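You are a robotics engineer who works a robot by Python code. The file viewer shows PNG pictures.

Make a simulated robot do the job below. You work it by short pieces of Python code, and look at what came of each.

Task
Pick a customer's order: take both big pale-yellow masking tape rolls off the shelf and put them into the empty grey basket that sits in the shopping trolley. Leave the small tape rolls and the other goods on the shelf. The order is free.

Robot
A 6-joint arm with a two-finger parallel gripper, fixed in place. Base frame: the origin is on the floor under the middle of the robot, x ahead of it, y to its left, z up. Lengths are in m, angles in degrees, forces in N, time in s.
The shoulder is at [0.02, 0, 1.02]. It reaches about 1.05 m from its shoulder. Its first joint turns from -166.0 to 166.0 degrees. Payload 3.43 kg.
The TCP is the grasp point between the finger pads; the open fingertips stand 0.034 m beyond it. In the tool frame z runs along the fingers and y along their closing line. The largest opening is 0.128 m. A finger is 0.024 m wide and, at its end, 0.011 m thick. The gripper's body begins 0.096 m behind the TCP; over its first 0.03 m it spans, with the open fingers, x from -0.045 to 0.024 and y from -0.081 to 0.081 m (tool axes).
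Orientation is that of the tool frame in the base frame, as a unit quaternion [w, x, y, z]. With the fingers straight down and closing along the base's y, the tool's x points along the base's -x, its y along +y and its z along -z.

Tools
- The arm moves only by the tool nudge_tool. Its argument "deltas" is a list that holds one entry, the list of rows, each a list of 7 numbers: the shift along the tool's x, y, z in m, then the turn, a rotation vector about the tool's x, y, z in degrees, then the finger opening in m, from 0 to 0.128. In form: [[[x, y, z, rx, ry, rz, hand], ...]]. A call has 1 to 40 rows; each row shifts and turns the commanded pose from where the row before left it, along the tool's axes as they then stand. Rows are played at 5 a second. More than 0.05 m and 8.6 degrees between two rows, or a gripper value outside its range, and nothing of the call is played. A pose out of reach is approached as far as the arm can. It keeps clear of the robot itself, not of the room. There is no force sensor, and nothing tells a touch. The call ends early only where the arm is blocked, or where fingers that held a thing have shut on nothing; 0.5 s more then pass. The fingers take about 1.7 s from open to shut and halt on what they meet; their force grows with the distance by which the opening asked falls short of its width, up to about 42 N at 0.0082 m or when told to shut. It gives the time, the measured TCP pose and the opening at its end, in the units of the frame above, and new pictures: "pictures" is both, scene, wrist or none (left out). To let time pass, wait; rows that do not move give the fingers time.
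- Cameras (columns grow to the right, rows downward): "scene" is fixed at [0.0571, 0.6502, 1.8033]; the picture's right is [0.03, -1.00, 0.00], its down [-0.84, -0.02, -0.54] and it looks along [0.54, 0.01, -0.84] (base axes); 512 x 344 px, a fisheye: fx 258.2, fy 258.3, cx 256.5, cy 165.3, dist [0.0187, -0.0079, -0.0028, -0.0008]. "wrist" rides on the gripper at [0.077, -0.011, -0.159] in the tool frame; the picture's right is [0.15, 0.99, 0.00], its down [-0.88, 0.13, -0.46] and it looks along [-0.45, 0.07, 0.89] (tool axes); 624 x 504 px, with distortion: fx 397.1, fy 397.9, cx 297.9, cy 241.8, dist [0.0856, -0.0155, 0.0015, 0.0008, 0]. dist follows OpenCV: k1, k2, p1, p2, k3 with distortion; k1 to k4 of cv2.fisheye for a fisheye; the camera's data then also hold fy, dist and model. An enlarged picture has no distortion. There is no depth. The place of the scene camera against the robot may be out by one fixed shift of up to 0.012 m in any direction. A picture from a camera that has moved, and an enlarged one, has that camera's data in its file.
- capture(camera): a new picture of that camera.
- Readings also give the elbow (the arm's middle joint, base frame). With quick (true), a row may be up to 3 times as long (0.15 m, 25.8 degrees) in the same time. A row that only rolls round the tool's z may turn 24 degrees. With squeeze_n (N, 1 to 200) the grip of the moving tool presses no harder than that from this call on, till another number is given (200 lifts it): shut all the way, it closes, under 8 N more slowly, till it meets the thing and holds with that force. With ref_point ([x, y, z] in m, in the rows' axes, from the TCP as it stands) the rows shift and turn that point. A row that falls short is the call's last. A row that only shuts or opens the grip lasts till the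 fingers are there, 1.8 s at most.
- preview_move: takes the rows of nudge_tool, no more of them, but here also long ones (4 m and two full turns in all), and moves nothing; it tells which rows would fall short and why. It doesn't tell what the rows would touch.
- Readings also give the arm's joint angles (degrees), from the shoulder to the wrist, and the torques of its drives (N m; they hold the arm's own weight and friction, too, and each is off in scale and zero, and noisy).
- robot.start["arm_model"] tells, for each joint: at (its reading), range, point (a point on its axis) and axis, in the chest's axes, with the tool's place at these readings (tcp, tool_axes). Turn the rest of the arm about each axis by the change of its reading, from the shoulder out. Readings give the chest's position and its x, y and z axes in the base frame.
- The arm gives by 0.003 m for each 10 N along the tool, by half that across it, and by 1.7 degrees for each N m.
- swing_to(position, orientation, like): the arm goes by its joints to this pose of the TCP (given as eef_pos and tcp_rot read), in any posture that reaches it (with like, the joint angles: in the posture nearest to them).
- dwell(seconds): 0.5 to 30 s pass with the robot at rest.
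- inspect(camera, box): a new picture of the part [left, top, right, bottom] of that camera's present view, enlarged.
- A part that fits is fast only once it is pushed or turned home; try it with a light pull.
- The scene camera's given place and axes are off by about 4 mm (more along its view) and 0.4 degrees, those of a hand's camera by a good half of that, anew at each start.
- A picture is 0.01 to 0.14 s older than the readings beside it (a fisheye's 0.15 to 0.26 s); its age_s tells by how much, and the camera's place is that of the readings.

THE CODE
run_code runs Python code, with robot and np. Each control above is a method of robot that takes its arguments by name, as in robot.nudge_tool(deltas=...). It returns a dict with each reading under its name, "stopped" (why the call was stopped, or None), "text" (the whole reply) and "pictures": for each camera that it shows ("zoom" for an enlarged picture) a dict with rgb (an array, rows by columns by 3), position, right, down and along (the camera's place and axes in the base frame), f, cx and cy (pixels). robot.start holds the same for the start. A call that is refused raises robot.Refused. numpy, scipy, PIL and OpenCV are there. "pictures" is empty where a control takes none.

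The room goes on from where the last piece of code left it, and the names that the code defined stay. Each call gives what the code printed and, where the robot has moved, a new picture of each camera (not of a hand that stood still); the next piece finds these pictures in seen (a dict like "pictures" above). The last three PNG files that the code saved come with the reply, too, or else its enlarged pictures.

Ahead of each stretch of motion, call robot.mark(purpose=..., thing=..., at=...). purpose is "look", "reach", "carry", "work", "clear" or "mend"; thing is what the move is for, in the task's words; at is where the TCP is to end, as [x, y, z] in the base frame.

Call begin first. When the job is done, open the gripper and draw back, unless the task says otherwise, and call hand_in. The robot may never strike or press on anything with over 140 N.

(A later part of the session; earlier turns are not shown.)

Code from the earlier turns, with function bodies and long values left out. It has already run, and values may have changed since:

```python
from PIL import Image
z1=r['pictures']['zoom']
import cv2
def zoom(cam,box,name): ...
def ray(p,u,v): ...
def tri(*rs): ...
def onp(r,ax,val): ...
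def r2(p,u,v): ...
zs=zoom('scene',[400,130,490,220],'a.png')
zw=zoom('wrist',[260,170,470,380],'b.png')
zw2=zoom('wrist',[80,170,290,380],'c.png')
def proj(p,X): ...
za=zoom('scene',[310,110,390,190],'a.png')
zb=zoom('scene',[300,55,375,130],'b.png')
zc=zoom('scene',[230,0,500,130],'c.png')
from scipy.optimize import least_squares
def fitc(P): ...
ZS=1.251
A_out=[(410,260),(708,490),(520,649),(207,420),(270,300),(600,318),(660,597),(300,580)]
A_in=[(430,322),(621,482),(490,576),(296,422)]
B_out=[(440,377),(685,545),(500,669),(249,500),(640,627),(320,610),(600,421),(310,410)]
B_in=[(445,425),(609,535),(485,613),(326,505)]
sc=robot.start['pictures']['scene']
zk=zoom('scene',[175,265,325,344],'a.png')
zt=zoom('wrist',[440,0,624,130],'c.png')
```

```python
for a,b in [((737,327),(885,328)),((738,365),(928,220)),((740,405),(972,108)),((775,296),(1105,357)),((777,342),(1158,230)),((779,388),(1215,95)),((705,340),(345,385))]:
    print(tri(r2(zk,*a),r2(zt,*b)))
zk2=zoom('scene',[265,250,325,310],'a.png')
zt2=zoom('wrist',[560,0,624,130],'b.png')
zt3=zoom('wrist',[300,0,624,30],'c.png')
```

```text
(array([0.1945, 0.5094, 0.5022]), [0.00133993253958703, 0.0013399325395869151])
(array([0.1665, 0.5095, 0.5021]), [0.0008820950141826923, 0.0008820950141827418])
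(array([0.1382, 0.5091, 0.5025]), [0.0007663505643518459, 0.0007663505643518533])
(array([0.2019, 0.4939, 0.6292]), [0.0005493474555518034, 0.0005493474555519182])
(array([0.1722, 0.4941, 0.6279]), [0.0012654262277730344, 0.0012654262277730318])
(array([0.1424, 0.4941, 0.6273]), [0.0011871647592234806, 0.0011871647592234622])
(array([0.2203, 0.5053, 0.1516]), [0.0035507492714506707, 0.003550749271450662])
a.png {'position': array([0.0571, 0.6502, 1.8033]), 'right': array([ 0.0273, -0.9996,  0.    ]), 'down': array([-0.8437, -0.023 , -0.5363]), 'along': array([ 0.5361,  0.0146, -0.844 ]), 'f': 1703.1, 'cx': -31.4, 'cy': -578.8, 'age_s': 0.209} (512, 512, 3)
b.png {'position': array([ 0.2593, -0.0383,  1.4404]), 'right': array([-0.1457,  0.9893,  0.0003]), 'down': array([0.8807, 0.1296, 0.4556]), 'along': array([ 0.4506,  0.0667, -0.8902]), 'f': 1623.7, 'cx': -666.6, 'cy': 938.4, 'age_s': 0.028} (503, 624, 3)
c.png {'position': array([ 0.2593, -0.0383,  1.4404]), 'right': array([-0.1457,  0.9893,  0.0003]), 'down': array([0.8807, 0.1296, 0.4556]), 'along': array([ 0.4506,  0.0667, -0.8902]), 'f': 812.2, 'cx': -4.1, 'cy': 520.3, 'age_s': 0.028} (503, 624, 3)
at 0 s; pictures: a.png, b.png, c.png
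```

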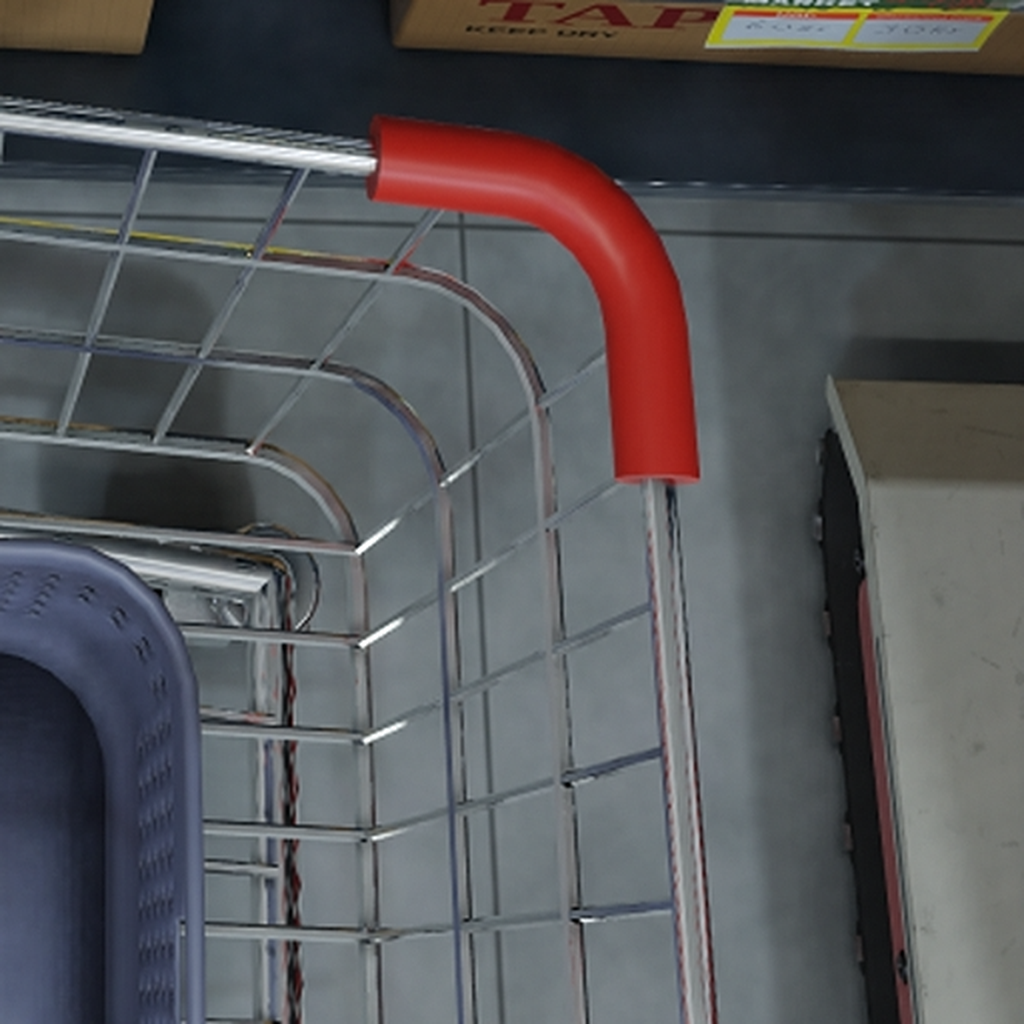

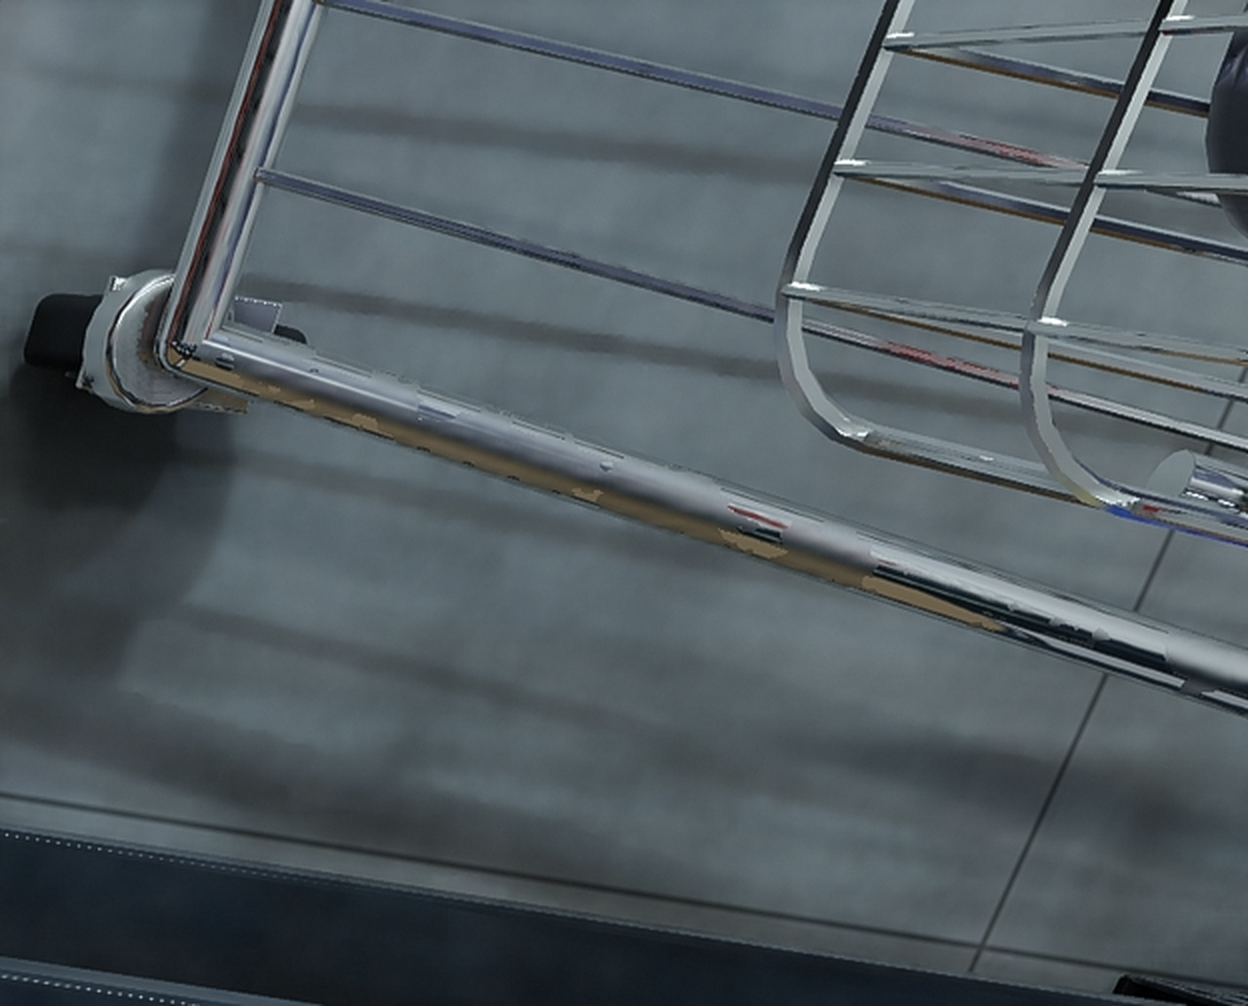

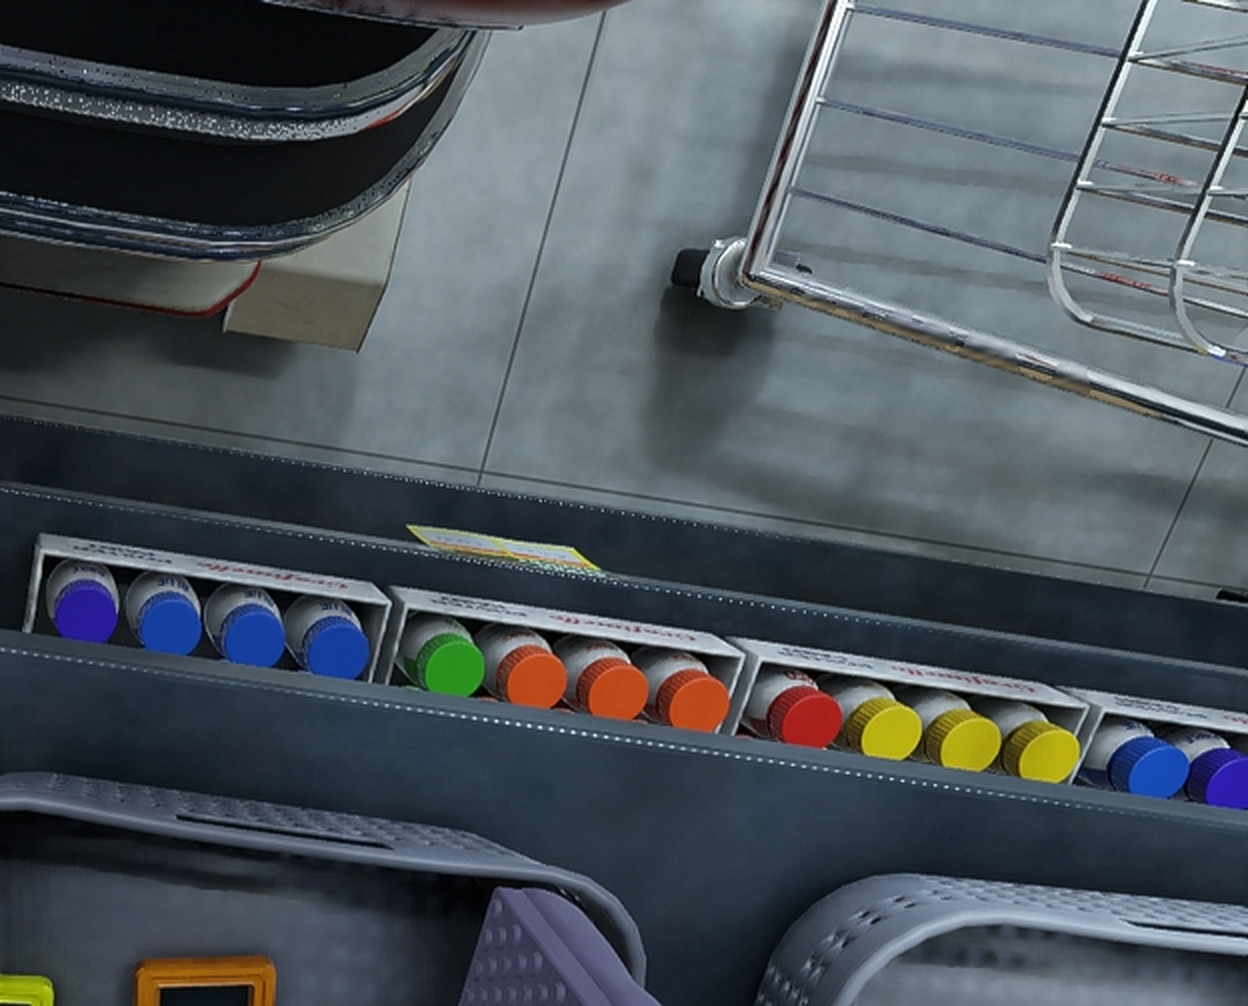

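```python
print('rim front',[onp(r2(zk,*p),2,.88) for p in[(863,297),(903,835),(745,162),(775,1015),(0,78)]])
print('basket floor',[onp(r2(zk,*p),2,.508) for p in[(420,363),(400,695),(190,520),(630,530)]])
for zz in(.6,.63,.66):print('basket rim',zz,[onp(r2(zk,*p),2,zz) for p in[(420,316),(390,757),(127,520),(672,530)]])
from scipy.spatial.transform import Rotation as Ro, Slerp
am=robot.start['arm_model'];CH=np.array(robot.start['chest position'])
PT=np.array(am['point']);AX=np.array(am['axis']);AT=np.array(am['at']);RG=np.array(am['range'])
T0=np.array(am['tool_axes']).T
def fk(q):
    R=np.eye(3);t=np.zeros(3);pts=[]
    for i in range(7):
        pts.append(R@PT[i]+t+CH)
        if i==2: continue
        Ri=Ro.from_rotvec(AX[i]/np.linalg.norm(AX[i])*np.radians(q[i]-AT[i])).as_matrix()
        t=t+R@(PT[i]-Ri@PT[i]);R=R@Ri
    return R@np.array(am['tcp'])+t+CH,R@T0,np.array(pts)
idx=[0,1,3,4,5,6]
def ik(p,R,q0):
    def f(x):
        q=np.zeros(7);q[idx]=x;a,b,_=fk(q)
        return np.r_[a-p,.3*Ro.from_matrix(b@R.T).as_rotvec()]
    s=least_squares(f,np.clip(np.array(q0,float)[idx],RG[idx,0]+.01,RG[idx,1]-.01),bounds=(RG[idx,0],RG[idx,1]))
    q=np.zeros(7);q[idx]=s.x;return q,np.linalg.norm(s.fun)
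def ori(yaw,pitch,roll=0):
    # yaw: heading of fingers, pitch: below horizontal; roll 0: camera under/behind, 180: camera on top
    R0=np.array([[-1,0,0],[0,1,0],[0,0,-1.]])
    return Ro.from_euler('z',yaw,degrees=True).as_matrix()@Ro.from_euler('y',-(90-pitch),degrees=True).as_matrix()@R0@Ro.from_euler('z',roll,degrees=True).as_matrix()
print(fk(AT))
for nm,p in(('A',[.477,.411,1.285]),('B',[.698,.405,1.285])):
  for yaw in (0,30):
    for pitch in (90,75,60,50,40):
        q,e=ik(np.array(p),ori(yaw,pitch),[-35,20,0,60,0,80,0]);print(nm,yaw,pitch,q.round(0),round(e,4),fk(q)[2][[3,4,5]].round(3).tolist())
for pitch in (90,75,60,50,40):
  for y in (.68,.83):
    q,e=ik(np.array([.055,y,.545]),ori(90,pitch),[-88,70,0,60,0,40,0]);print('bask',y,pitch,q.round(0),round(e,4),fk(q)[2][[3,4,5]].round(3).tolist())
```

```text
rim front [array([0.1715, 0.4758, 0.88  ]), array([-0.0701,  0.4768,  0.88  ]), array([0.2448, 0.5416, 0.88  ]), array([-0.1369,  0.5436,  0.88  ]), array([0.2825, 1.0099, 0.88  ])]
basket floor [array([0.1596, 0.7649, 0.508 ]), array([-0.0534,  0.7625,  0.508 ]), array([0.0487, 0.9318, 0.508 ]), array([0.0515, 0.5964, 0.508 ])]
basket rim 0.6 [array([0.1839, 0.7593, 0.6   ]), array([-0.0783,  0.7583,  0.6   ]), array([0.0481, 0.9564, 0.6   ]), array([0.0527, 0.5706, 0.6   ])]
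basket rim 0.63 [array([0.1807, 0.7566, 0.63  ]), array([-0.0749,  0.7556,  0.63  ]), array([0.0483, 0.9488, 0.63  ]), array([0.0528, 0.5726, 0.63  ])]
basket rim 0.66 [array([0.1776, 0.7539, 0.66  ]), array([-0.0716,  0.7529,  0.66  ]), array([0.0486, 0.9412, 0.66  ]), array([0.0529, 0.5746, 0.66  ])]
(array([ 0.3338, -0.0291,  1.284 ]), array([[-1.    ,  0.0004,  0.0006],
       [ 0.0004,  1.    , -0.0005],
       [-0.0006, -0.0005, -1.    ]]), array([[ 0.0195, -0.001 ,  0.8454],
       [ 0.0195, -0.001 ,  1.0204],
       [-0.0129,  0.0019,  1.1354],
       [-0.0501,  0.0052,  1.4146],
       [ 0.0672, -0.0053,  1.4798],
       [ 0.3336, -0.029 ,  1.535 ],
       [ 0.3337, -0.0291,  1.465 ]]))
A 0 90 [-42.  36.   0.  28.   0. 115.  42.] 0.0068 [[0.216, 0.176, 1.321], [0.289, 0.242, 1.413], [0.472, 0.406, 1.532]]
A 0 75 [-46.  24.   0.  49. -11.  97.  44.] 0.0 [[0.156, 0.142, 1.368], [0.232, 0.222, 1.445], [0.412, 0.411, 1.527]]
A 0 60 [-51.  15.   0.  66. -23.  81.  51.] 0.0 [[0.107, 0.108, 1.396], [0.183, 0.201, 1.457], [0.351, 0.411, 1.502]]
A 0 50 [-54.  10.   0.  75. -33.  72.  58.] 0.0 [[0.084, 0.088, 1.405], [0.157, 0.19, 1.455], [0.316, 0.411, 1.477]]
A 0 40 [-57.   7.   0.  84. -45.  65.  68.] 0.0 [[0.067, 0.073, 1.411], [0.137, 0.181, 1.45], [0.285, 0.411, 1.446]]
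A 30 90 [-42.  36.   0.  28.   0. 115.  12.] 0.0068 [[0.216, 0.176, 1.321], [0.289, 0.242, 1.413], [0.472, 0.406, 1.532]]
A 30 75 [-43.  20.   0.  54.  -3.  91.  13.] 0.0 [[0.148, 0.12, 1.38], [0.23, 0.198, 1.453], [0.421, 0.378, 1.527]]
A 30 60 [-45.   9.   0.  73.  -8.  69.  16.] 0.0 [[0.091, 0.071, 1.408], [0.177, 0.157, 1.465], [0.368, 0.348, 1.502]]
A 30 50 [-46.   3.   0.  84. -13.  55.  20.] 0.0 [[0.061, 0.042, 1.416], [0.148, 0.133, 1.463], [0.337, 0.33, 1.477]]
A 30 40 [-47.  -2.   0.  94. -20.  41.  27.] 0.0 [[0.038, 0.019, 1.42], [0.126, 0.114, 1.456], [0.31, 0.315, 1.446]]
B 0 90 [-31.  50.   0.  11.   0. 106.  31.] 0.1124 [[0.302, 0.168, 1.249], [0.381, 0.216, 1.346], [0.586, 0.338, 1.479]]
B 0 75 [-34.  49.   0.  11.  -9.  98.  30.] 0.07 [[0.292, 0.18, 1.252], [0.368, 0.231, 1.35], [0.566, 0.362, 1.485]]
B 0 60 [-36.  49.   0.  11. -17.  91.  31.] 0.0265 [[0.283, 0.193, 1.251], [0.357, 0.247, 1.349], [0.549, 0.388, 1.484]]
B 0 50 [-38.  44.   0.  22. -24.  81.  35.] 0.0 [[0.26, 0.188, 1.278], [0.34, 0.251, 1.367], [0.537, 0.405, 1.477]]
B 0 40 [-40.  32.   0.  48. -34.  62.  46.] 0.0 [[0.207, 0.156, 1.337], [0.299, 0.233, 1.399], [0.506, 0.405, 1.446]]
B 30 90 [-31.  50.   0.  11.   0. 106.   1.] 0.1124 [[0.302, 0.168, 1.249], [0.381, 0.216, 1.346], [0.586, 0.338, 1.479]]
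B 30 75 [-31.  49.   0.  11.  -0.  97.   1.] 0.0634 [[0.299, 0.167, 1.253], [0.377, 0.214, 1.352], [0.58, 0.336, 1.488]]
B 30 60 [-31.  48.   0.  11.  -1.  89.   1.] 0.0134 [[0.297, 0.166, 1.256], [0.375, 0.213, 1.355], [0.577, 0.335, 1.493]]
B 30 50 [-31.  34.   0.  41.  -1.  66.   1.] 0.0 [[0.236, 0.13, 1.33], [0.333, 0.188, 1.404], [0.558, 0.324, 1.477]]
B 30 40 [-31.  25.   0.  59.  -1.  46.   2.] 0.0 [[0.193, 0.104, 1.365], [0.299, 0.168, 1.418], [0.531, 0.309, 1.446]]
bask 0.68 90 [-87.  76.   0.  65.   0.  39.  -3.] 0.0 [[0.04, 0.394, 1.081], [0.046, 0.507, 1.007], [0.055, 0.68, 0.796]]
bask 0.83 90 [-88. 100.   0.  11.   0.  63.  -2.] 0.045 [[0.036, 0.384, 0.913], [0.042, 0.518, 0.904], [0.053, 0.773, 0.804]]
bask 0.68 75 [-87.  70.   0.  81.   4.  14.  -7.] 0.0 [[0.042, 0.386, 1.12], [0.047, 0.483, 1.027], [0.055, 0.615, 0.787]]
bask 0.83 75 [-87.  97.   0.  21.   1.  48.  -3.] 0.0 [[0.038, 0.39, 0.935], [0.044, 0.522, 0.912], [0.055, 0.765, 0.787]]
bask 0.68 60 [-86.  69.   0.  92. -10. -11.   7.] 0.0 [[0.044, 0.384, 1.128], [0.049, 0.464, 1.02], [0.055, 0.554, 0.762]]
bask 0.83 60 [-87.  84.   0.  53.   6.  14.  -8.] 0.0 [[0.04, 0.399, 1.025], [0.046, 0.516, 0.96], [0.055, 0.704, 0.762]]
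bask 0.68 50 [-86.  70.   0.  96.  -6. -27.   2.] 0.0 [[0.046, 0.386, 1.118], [0.051, 0.455, 1.003], [0.055, 0.519, 0.737]]
bask 0.83 50 [-87.  82.   0.  62. -29.  -4.  26.] 0.0 [[0.041, 0.398, 1.037], [0.046, 0.507, 0.957], [0.055, 0.669, 0.737]]
bask 0.68 40 [-86.  73.   0.  99.  -5. -42.   1.] 0.0 [[0.048, 0.391, 1.098], [0.052, 0.449, 0.977], [0.055, 0.488, 0.706]]
bask 0.83 40 [-87.  83.   0.  67.  -7. -19.   5.] 0.0 [[0.042, 0.399, 1.031], [0.047, 0.498, 0.941], [0.055, 0.638, 0.706]]
at 0 s; pictures: none, as the robot has not moved
```

```python
from PIL import ImageDraw
zr=zoom('scene',[490,40,512,300],'a.png')
zr2=zoom('scene',[480,0,512,344],'b.png')
for z,n in((zr,'a.png'),(zr2,'b.png')):
    im=Image.open(n);d=ImageDraw.Draw(im)
    P=fk(AT)[2]
    for i,X in enumerate(list(P)+[P[5]+[0,k,0] for k in(.05,-.05,-.1,-.15)]+[np.array([.2593,-.0383,1.4404])]):
        u,v=proj(z,X)*2;d.ellipse([u-3,v-3,u+3,v+3],fill='lime');d.text((u+4,v),str(i),fill='lime')
    im.save(n)
```

```text
a.png {'position': array([0.0571, 0.6502, 1.8033]), 'right': array([ 0.0273, -0.9996,  0.    ]), 'down': array([-0.8437, -0.023 , -0.5363]), 'along': array([ 0.5361,  0.0146, -0.844 ]), 'f': 283.2, 'cx': -95.4, 'cy': 242.9, 'age_s': 0.209} (512, 512, 3)
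b.png {'position': array([0.0571, 0.6502, 1.8033]), 'right': array([ 0.0273, -0.9996,  0.    ]), 'down': array([-0.8437, -0.023 , -0.5363]), 'along': array([ 0.5361,  0.0146, -0.844 ]), 'f': 119.4, 'cx': 255.8, 'cy': 255.8, 'age_s': 0.209} (512, 512, 3)
at 0 s; pictures: a.png, b.png
```

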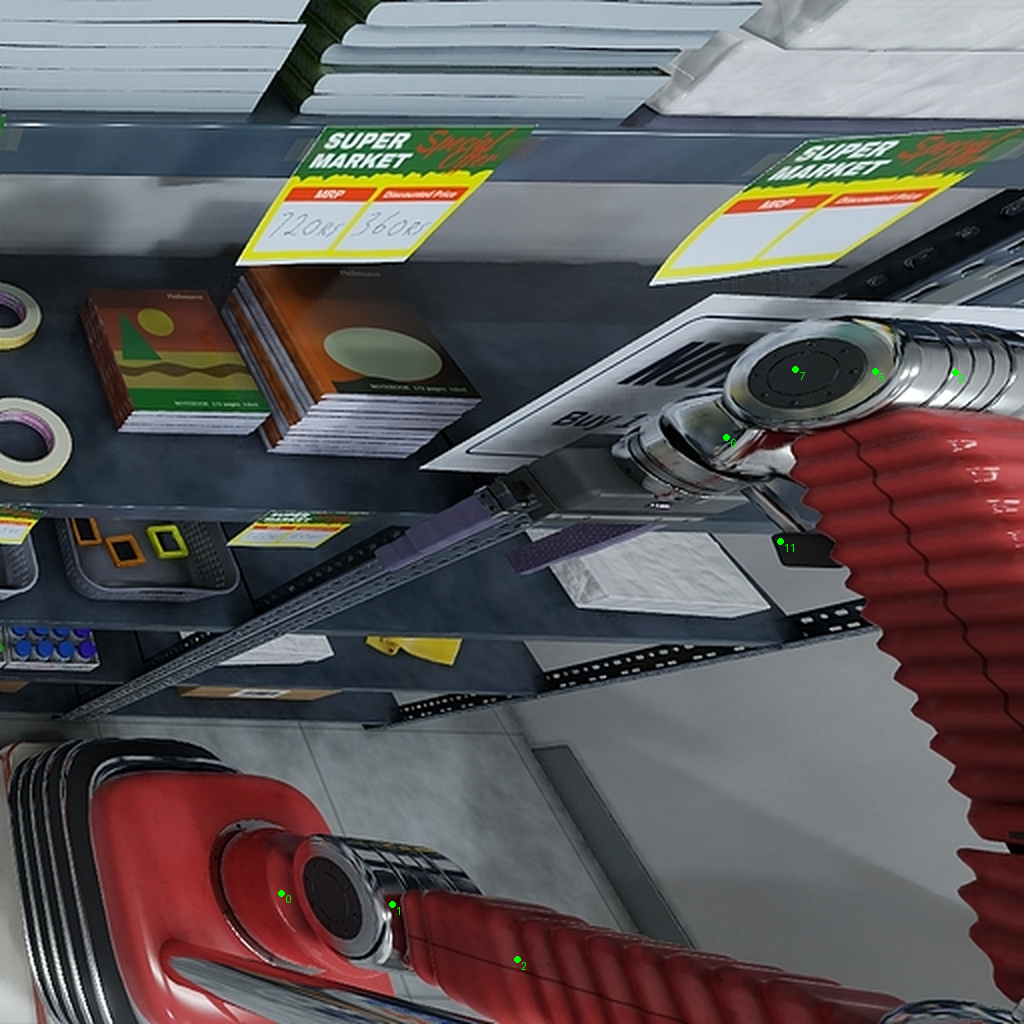

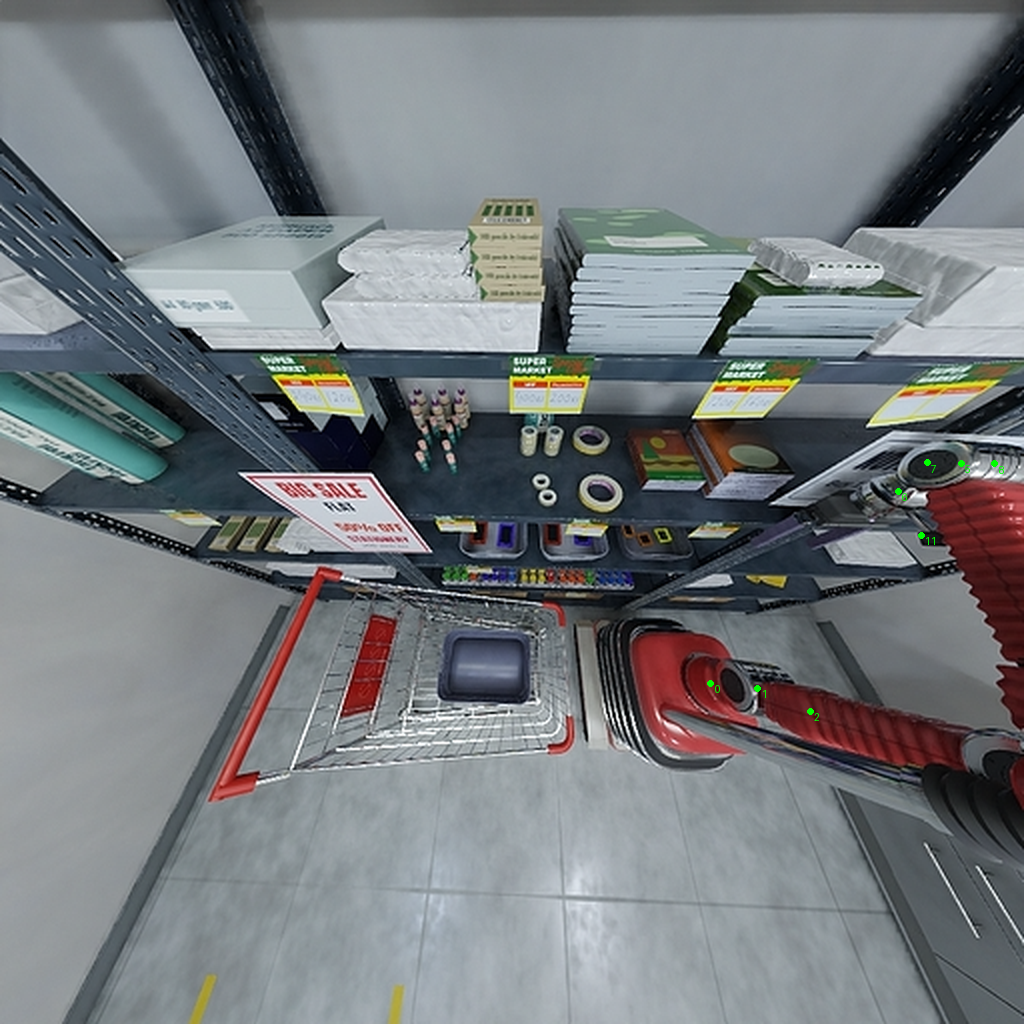

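```python
from scipy.interpolate import CubicSpline,PchipInterpolator
OB=dict(board=([.391,-1,1.22],[.85,1.3,1.251]),upper=([.391,-1,1.62],[.85,1.3,1.9]),
 card2=([.38,.265,1.562],[.395,.385,1.65]),card1=([.38,.55,1.566],[.395,.665,1.65]),card3=([.37,-.03,1.555],[.395,.11,1.65]),
 sign=([.383,-.3,1.335],[.392,.06,1.56]),post=([.388,-.16,0],[.43,-.06,2]),lowcards=([.375,-1,1.16],[.4,1.3,1.25]),lower=([.385,-1,0],[.85,1.3,.96]),
 nb1=([.495,.12,1.25],[.73,.287,1.31]),nb2=([.48,-.08,1.25],[.78,.115,1.37]),
 small=([.424,.538,1.25],[.535,.605,1.272]),stack=([.625,.513,1.25],[.68,.64,1.33]),sale=([.27,.86,.95],[.39,1.35,1.55]),
 tfront=([-.15,.46,.8],[.26,.475,.865]),tfront2=([-.15,.46,.5],[.26,.5,.65]),tsideR=([.24,.46,.5],[.29,1.2,.9]),tsideL=([-.18,.46,.5],[-.13,1.2,.9]),
 bnear=([-.08,.57,.5],[.185,.585,.63]),bfar=([-.08,.935,.5],[.185,.955,.63]),bR=([.165,.57,.5],[.185,.955,.63]),bL=([-.08,.57,.5],[-.06,.955,.63]))
WR=[-.11,.05]
def body(q,w=.128):
    p,R,P=fk(q);out={}
    seg=lambda a,b,n:np.linspace(a,b,n)
    out['upper']=(seg(P[1],P[3],12),.06)
    f=(P[5]-P[4]);f/=np.linalg.norm(f)
    out['fore']=(seg(P[4]-.1*f,P[5]-.07*f,24),.05)
    q2=np.array(q,float);q2[5]+=10;a=Ro.from_matrix(fk(q2)[1]@R.T).as_rotvec();a/=np.linalg.norm(a)
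    out['wrist']=(seg(P[5]+WR[0]*a,P[5]+WR[1]*a,12),.037)
    out['flange']=(seg(P[5],p-.17*R[:,2],5),.04)
    g=np.array([[x,y,z] for x in(-.045,-.01,.024) for y in np.linspace(-.085,.085,9) for z in(-.096,-.126,-.16)])
    out['body']=(p+g@R.T,0)
    g=np.array([[x,s*(w/2+y),z] for x in(-.012,.012) for s in(-1,1) for z in np.linspace(-.096,.034,8) for y in(0,.011 if z>.01 else .017)])
    out['fing']=(p+g@R.T,0)
    c=np.array([.077,-.011,-.159]);out['cam']=(p+seg(c,c-.03*np.array([-.45,.07,.89]),3)@R.T,.02)
    return out
def state(r):
    w,x,y,z=r['tcp_rot'];return np.array(r['eef_pos']),Ro.from_quat([x,y,z,w]).as_matrix()
def path(r,wps,step=.04,ang=6.,ease=True):
    p0,R0=state(r)
    Ps=[p0]+[np.array(w[0],float) for w in wps];Rs=[R0]+[w[1] for w in wps]
    Rm=Rs[len(Rs)//2];V=[Ro.from_matrix(Rm.T@R).as_rotvec() for R in Rs]
    c=lambda a,b,Ra,Rb:max(np.linalg.norm(a-b)/step,np.degrees(Ro.from_matrix(Ra.T@Rb).magnitude())/ang,1e-6)
    t=np.r_[0,np.cumsum([c(Ps[i],Ps[i+1],Rs[i],Rs[i+1]) for i in range(len(wps))])]
    S=PchipInterpolator(t,np.c_[Ps,V]);ev=lambda u:(S(u)[:3],Rm@Ro.from_rotvec(S(u)[3:]).as_matrix())
    u=np.linspace(0,t[-1],300);E=[ev(a) for a in u]
    L=np.r_[0,np.cumsum([c(E[i][0],E[i+1][0],E[i][1],E[i+1][1]) for i in range(299)])]
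    n=int(np.ceil(L[-1]+(1.8 if ease else 0)));w=np.ones(n)
    if ease and n>=4: w[0]=w[-1]=.35;w[1]=w[-2]=.75
    return [ev(np.interp(l,L,u)) for l in np.cumsum(w)/w.sum()*L[-1]]
def rows(r,poses,hand):
    p,R=state(r);out=[]
    for i,(a,B) in enumerate(poses):
        out.append([*map(float,R.T@(a-p)),*map(float,np.degrees(Ro.from_matrix(R.T@B).as_rotvec())),float(hand if np.isscalar(hand) else hand[i])]);p,R=a,B
    return out
def check(r,poses,lim=.04,verbose=False):
    q=np.array(r['joint angles']);worst={}
    for i,(p,R) in enumerate(poses):
        q,e=ik(p,R,q)
        if verbose or e>1e-3: print(i,p.round(3),q.round(0),round(e,4))
        for bn,(X,rad) in body(q).items():
            for on,(lo,hi) in OB.items():
                d=np.linalg.norm(np.maximum(np.maximum(lo-X,X-hi),0),axis=1).min()-rad
                if d<lim and d<worst.get((bn,on),(9,))[0]: worst[(bn,on)]=(round(float(d),3),i)
    print(len(poses),'rows',worst);return q
def fake(p,R,q):
    x,y,z,w=Ro.from_matrix(R).as_quat();return {'eef_pos':p,'tcp_rot':[w,x,y,z],'joint angles':q}
def grasp(c,yaw,pitch,zf,gap=.003):
    R=ori(yaw,pitch);return np.array([c[0],c[1],zf+gap])-R@np.array([.012,0,.034]),R
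cur=robot.start
gA,RA=grasp([.477,.411],42,55,ZS);h=np.array([np.cos(np.radians(42)),np.sin(np.radians(42)),0])
preA=gA-.075*h+[0,0,.028];print(gA,preA)
P1=path(cur,[([.318,.05,1.292],ori(10,80)),([.335,.22,1.315],ori(33,60)),(preA,ori(42,50))])
q=check(cur,P1,verbose=True)
print(robot.preview_move(deltas=[rows(cur,P1,.128)])['text'])
f=fake(*P1[-1],q);check(f,path(f,[(gA,RA)],step=.02))
```

```text
[0.4698 0.4045 1.2887] [0.4141 0.3543 1.3167]
0 [ 0.331 -0.018  1.283] [  3. -17.   0.  95.   0. 100.  -5.] 0.0
1 [0.324 0.005 1.286] [ -1. -20.   0.  97.   0.  98.  -3.] 0.0
2 [0.319 0.037 1.29 ] [ -7. -22.   0.  99.   0.  95.  -1.] 0.0
3 [0.318 0.068 1.295] [-13. -24.   0. 100.  -0.  92.   1.] 0.0
4 [0.32  0.097 1.299] [-19. -25.   0. 100.  -1.  89.   2.] 0.0
5 [0.322 0.126 1.304] [-23. -25.   0. 100.  -1.  86.   2.] 0.0
6 [0.325 0.155 1.309] [-28. -25.   0. 100.  -1.  82.   2.] 0.0
7 [0.33  0.187 1.313] [-32. -25.   0. 100.  -1.  78.   2.] 0.0
8 [0.336 0.224 1.315] [-36. -23.   0. 100.  -2.  73.   3.] 0.0
9 [0.348 0.259 1.316] [-39. -21.   0.  99.  -2.  68.   3.] 0.0
10 [0.367 0.291 1.316] [-41. -18.   0.  98.  -2.  64.   3.] 0.0
11 [0.389 0.322 1.317] [-42. -14.   0.  95.  -1.  60.   1.] 0.0
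12 [0.406 0.344 1.317] [-42. -11.   0.  93.  -0.  58.   0.] 0.0
13 [0.414 0.354 1.317] [-42.  -9.   0.  92.   0.  57.  -0.] 0.0
14 rows {('wrist', 'card3'): (0.01, 0), ('wrist', 'sign'): (0.018, 0), ('wrist', 'post'): (0.028, 0), ('flange', 'card3'): (0.01, 0), ('flange', 'sign'): (0.016, 0), ('flange', 'post'): (0.034, 0), ('body', 'sign'): (0.007, 0), ('body', 'post'): (0.012, 0), ('fing', 'sign'): (0.029, 5), ('fing', 'lowcards'): (0.025, 4), ('fing', 'board'): (0.03, 9), ('fing', 'nb1'): (0.027, 12)}
every row is in reach
6 rows {('wrist', 'card3'): (0.039, 0), ('fing', 'board'): (0.003, 5), ('fing', 'lowcards'): (0.017, 3), ('fing', 'nb1'): (0.023, 2), ('wrist', 'card2'): (0.028, 3), ('flange', 'card2'): (0.03, 5)}
at 0 s; pictures: scene, wrist
```

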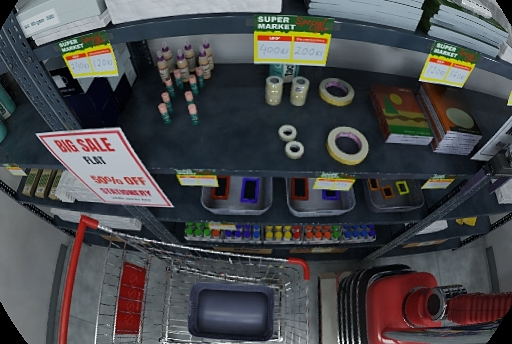

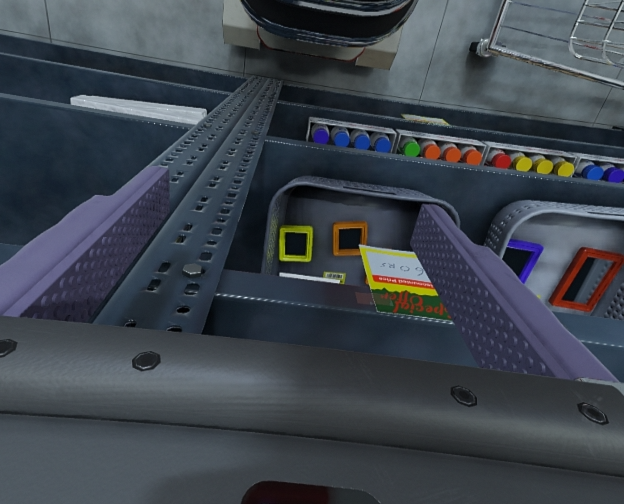

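```python
P1=path(cur,[([.312,.045,1.293],ori(8,80)),([.335,.22,1.315],ori(33,60)),(preA,ori(42,50))])
check(cur,P1)
def go(poses,hand,**k):
    global cur
    cur=robot.nudge_tool(deltas=[rows(cur,poses,hand)],**k);print(cur['text'],'\nstopped',cur['stopped'])
    p,R=state(cur);print('err',p-poses[-1][0],np.degrees(Ro.from_matrix(R@poses[-1][1].T).as_rotvec()))
pv=robot.preview_move(deltas=[rows(cur,P1,.128)])['text'];print(pv)
if 'every row is in reach' in pv:
    robot.mark(purpose='reach',thing='front big masking tape roll',at=gA.tolist())
    go(P1,.128)
```

```text
14 rows {('wrist', 'card3'): (0.012, 0), ('wrist', 'sign'): (0.021, 0), ('wrist', 'post'): (0.031, 0), ('flange', 'card3'): (0.012, 0), ('flange', 'sign'): (0.018, 0), ('flange', 'post'): (0.036, 0), ('body', 'sign'): (0.009, 0), ('body', 'post'): (0.014, 0), ('fing', 'lowcards'): (0.028, 7), ('fing', 'board'): (0.03, 9), ('fing', 'sign'): (0.034, 6), ('fing', 'nb1'): (0.027, 12)}
every row is in reach
t: 3.8
eef_pos: [0.4143, 0.3562, 1.3202]
tcp_rot: [0.318, -0.338, 0.877, 0.125]
gripper_width: 0.1281
joint angles: [-42.1, -9.0, 0.0, 91.5, 0.1, 57.5, 0.0]
joint torques: [-0.71, -8.17, 0.16, -11.73, 0.05, -0.64, -0.06]
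elbow: [0.0054, -0.0163, 1.4231]
joints allow a turn about the tool's z of: [170.0, -170.0]
chest position: [-0.0003, -0.001, 1.0189]
chest axes: [[1.0, 0.0, -0.0001], [0.0, 1.0, 0.0], [0.0001, 0.0, 1.0]] 
stopped None
err [0.0002 0.0019 0.0035] [0.1525 0.1971 0.2431]
at 4 s; pictures: scene, wrist
```

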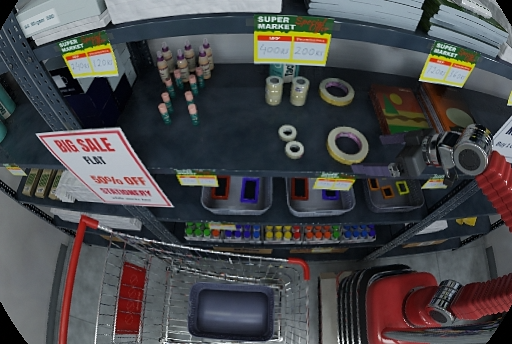

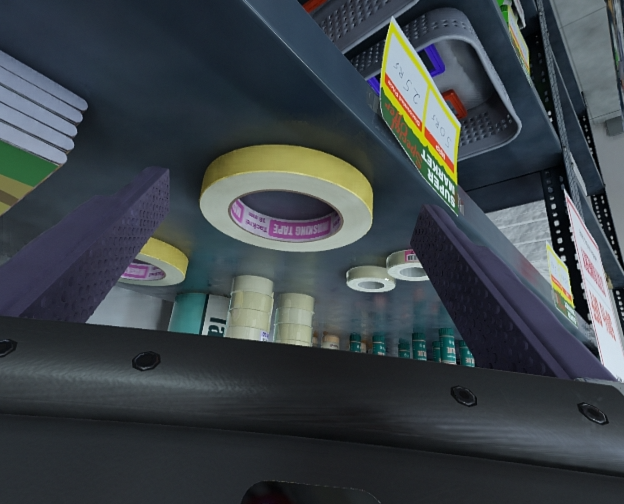

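```python
print(fk(cur['joint angles'])[0])
w1=zoom('wrist',[150,120,450,280],'a.png')
s1=zoom('scene',[320,100,512,220],'b.png')
p,R=state(cur);print('cam in tool',R.T@(w1['position']-p))
```

```text
[0.4136 0.3556 1.3201]
a.png {'position': array([0.3028, 0.2408, 1.3934]), 'right': array([-0.7461,  0.6594, -0.0915]), 'down': array([0.1987, 0.3518, 0.9148]), 'along': array([ 0.6354,  0.6644, -0.3935]), 'f': 836.1, 'cx': 307.9, 'cy': 338.5, 'age_s': 0.041} (503, 624, 3)
b.png {'position': array([0.0571, 0.6502, 1.8033]), 'right': array([ 0.0273, -0.9996,  0.    ]), 'down': array([-0.8437, -0.023 , -0.5363]), 'along': array([ 0.5361,  0.0146, -0.844 ]), 'f': 391.8, 'cx': -98.5, 'cy': 269.3, 'age_s': 0.189} (512, 512, 3)
cam in tool [ 0.0757 -0.0102 -0.159 ]
at 4 s; pictures: a.png, b.png
```

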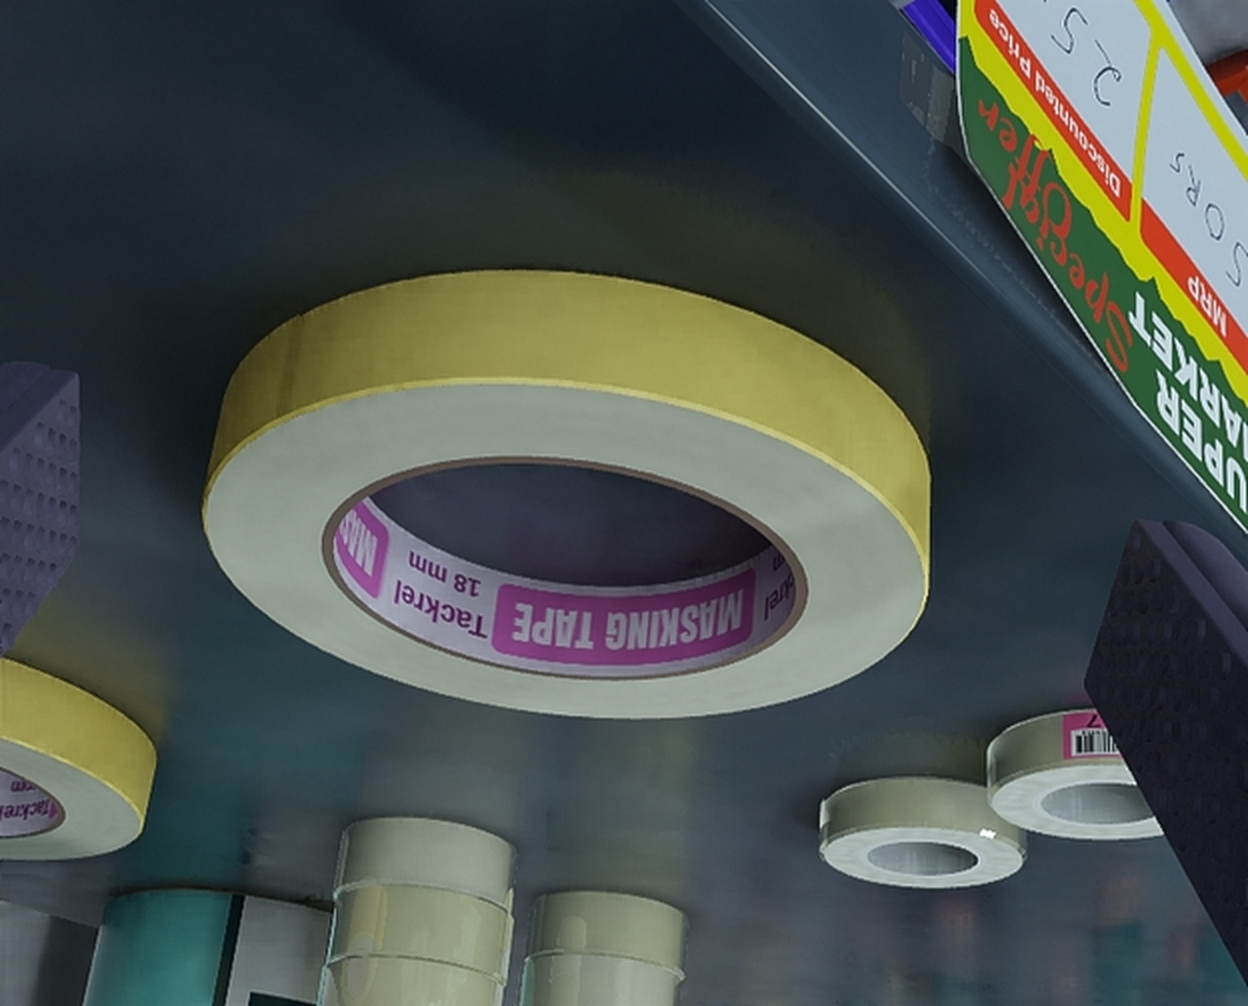

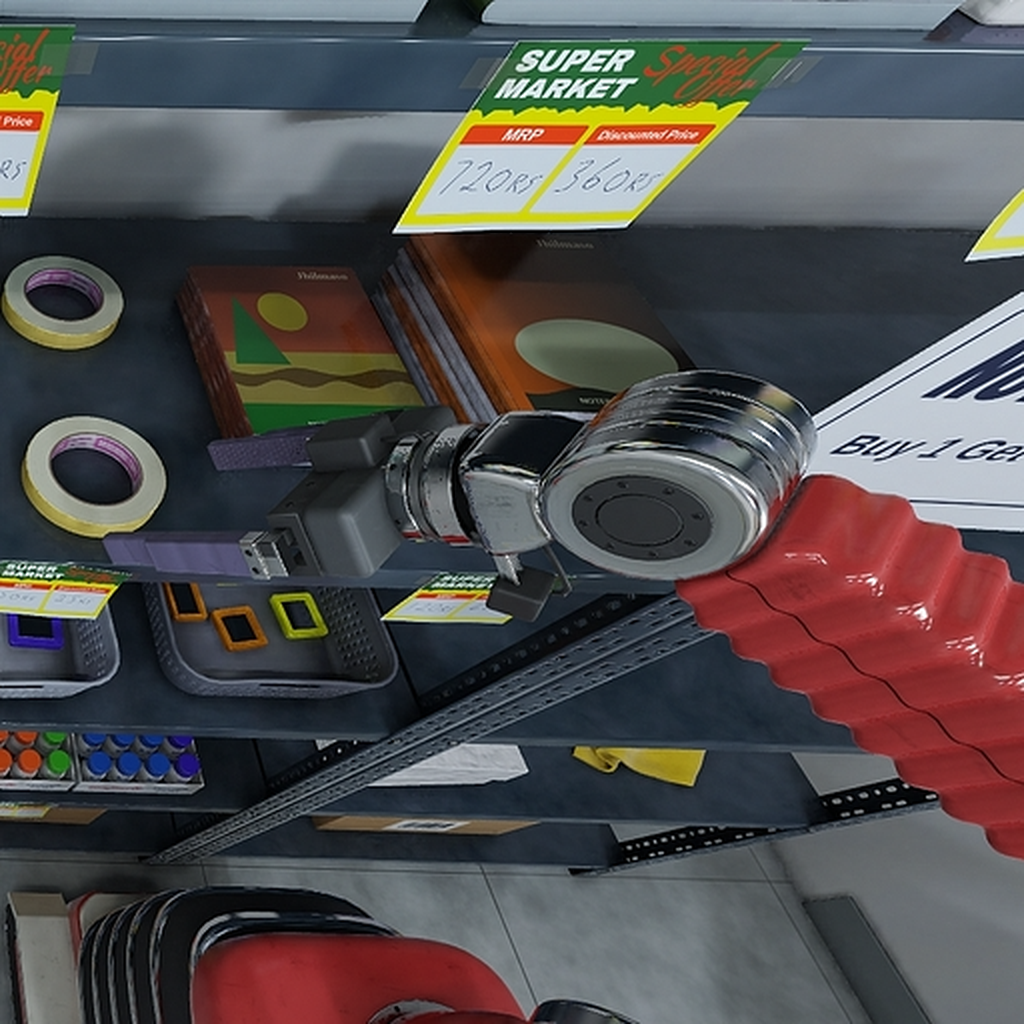

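```python
WR=[-.05,.05]
Wo=[(203,515),(280,420),(500,381),(700,405),(850,473),(928,590),(840,682),(630,718),(400,683),(260,603)]
Wi=[(333,545),(530,463),(795,590),(610,675),(700,499),(420,637)]
for zt_ in(1.263,1.266,1.269,1.272):
    print(zt_,fitc([onp(r2(w1,*p),2,zt_) for p in Wo]),fitc([onp(r2(w1,*p),2,zt_) for p in Wi]),'scene',fitc([onp(r2(za,*p),2,zt_) for p in A_out])[:2])
p,R=state(cur)
for px in[(78,375),(78,550),(1135,522),(1085,685)]:
    o,d=r2(w1,*px);print(px,onp((R.T@(o-p),R.T@d),2,.034))
for g in[(-.012,.075,.034),(.012,.075,.034),(-.012,-.064,.034),(.012,-.064,.034)]: print(g,proj(s1,p+R@g)*2+.5)
print('card',tri(r2(za,585,824),r2(w1,968,160)),tri(r2(za,166,905),r2(w1,1214,217)))
print('small',tri(ray(z1,92,317),r2(w1,922,858)))
for px in[(700,370),(650,445),(640,580),(545,500),(770,520)]:
    o,d=r2(s1,*px);W=fk(cur['joint angles'])[2][5];print(px,onp((R.T@(o-W),R.T@d),1,.05))
```

```text
1.263 (array([0.493 , 0.4244]), np.float64(0.06285004840143249), np.float64(0.0006439215677942263)) (array([0.4936, 0.4244]), np.float64(0.040478154077229926), np.float64(0.00011861493593529242)) scene (array([0.4797, 0.4086]), np.float64(0.05923911994004086))
1.266 (array([0.4886, 0.4202]), np.float64(0.06140411170507782), np.float64(0.0006291074212958941)) (array([0.4892, 0.4202]), np.float64(0.039546908201225146), np.float64(0.00011588606470976184)) scene (array([0.4773, 0.4099]), np.float64(0.05891019645342179))
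1.269 (array([0.4843, 0.416 ]), np.float64(0.05995817500872917), np.float64(0.0006142932747975356)) (array([0.4848, 0.416 ]), np.float64(0.038615662325210805), np.float64(0.0001131571934842693)) scene (array([0.475 , 0.4113]), np.float64(0.05858127296680543))
1.272 (array([0.4799, 0.4117]), np.float64(0.05851223831237752), np.float64(0.0005994791282992332)) (array([0.4804, 0.4117]), np.float64(0.03768441644920385), np.float64(0.0001104283222587778)) scene (array([0.4727, 0.4126]), np.float64(0.058252349480183735))
(78, 375) [ 0.0087 -0.0656  0.034 ]
(78, 550) [-0.014  -0.0656  0.034 ]
(1135, 522) [0.0089 0.0637 0.034 ]
(1085, 685) [-0.014   0.0638  0.034 ]
(-0.012, 0.075, 0.034) [100.9893 533.3119]
(0.012, 0.075, 0.034) [113.812  559.4968]
(-0.012, -0.064, 0.034) [206.3039 441.324 ]
(0.012, -0.064, 0.034) [217.2697 466.312 ]
card (array([0.389 , 0.3885, 1.244 ]), [0.0028886948948889882, 0.0028886948948888425]) (array([0.3914, 0.4735, 1.1956]), [0.002748710264103012, 0.0027487102641028578])
small (array([0.5127, 0.5764, 1.2648]), [0.0027190247787223895, 0.0027190247787222408])
(700, 370) [-0.0701  0.05   -0.0304]
(650, 445) [-0.0388  0.05   -0.0109]
(640, 580) [0.0311 0.05   0.0048]
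(545, 500) [-0.0136  0.05    0.0292]
(770, 520) [-0.0004  0.05   -0.0384]
at 4 s; pictures: none, as the robot has not moved
```

```python
gA,RA=grasp([.479,.4125],42,55,ZS,gap=.0035)
P2=path(cur,[(gA-.02*h+[0,0,.012],ori(42,54)),(gA,RA)],step=.022)
check(cur,P2)
robot.mark(purpose='reach',thing='front big masking tape roll',at=gA.tolist())
go(P2,.128)
s2=zoom('scene',[305,105,395,195],'a.png')
```

```text
6 rows {('fing', 'board'): (0.003, 5), ('fing', 'lowcards'): (0.022, 3), ('fing', 'nb1'): (0.024, 1), ('wrist', 'card2'): (0.021, 3), ('flange', 'card2'): (0.026, 3)}
t: 5.4
eef_pos: [0.473, 0.4054, 1.2882]
tcp_rot: [0.281, -0.34, 0.891, 0.104]
gripper_width: 0.1281
joint angles: [-42.0, 4.2, 0.0, 80.0, -0.4, 60.8, 0.3]
joint torques: [-0.99, -15.02, 0.27, -11.23, -0.04, -0.67, 0.05]
elbow: [0.0716, 0.0452, 1.4126]
joints allow a turn about the tool's z of: [170.0, -170.0]
chest position: [-0.0003, -0.0009, 1.0189]
chest axes: [[1.0, 0.0, -0.0003], [0.0, 1.0, -0.0001], [0.0003, 0.0001, 1.0]] 
stopped None
err [ 0.0012 -0.0006 -0.001 ] [-0.3241 -0.1325 -0.3309]
a.png {'position': array([0.0571, 0.6502, 1.8033]), 'right': array([ 0.0273, -0.9996,  0.    ]), 'down': array([-0.8437, -0.023 , -0.5363]), 'along': array([ 0.5361,  0.0146, -0.844 ]), 'f': 1240.1, 'cx': -236.3, 'cy': 339.7, 'age_s': 0.204} (512, 512, 3)
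at 5 s; pictures: scene, wrist, a.png
```

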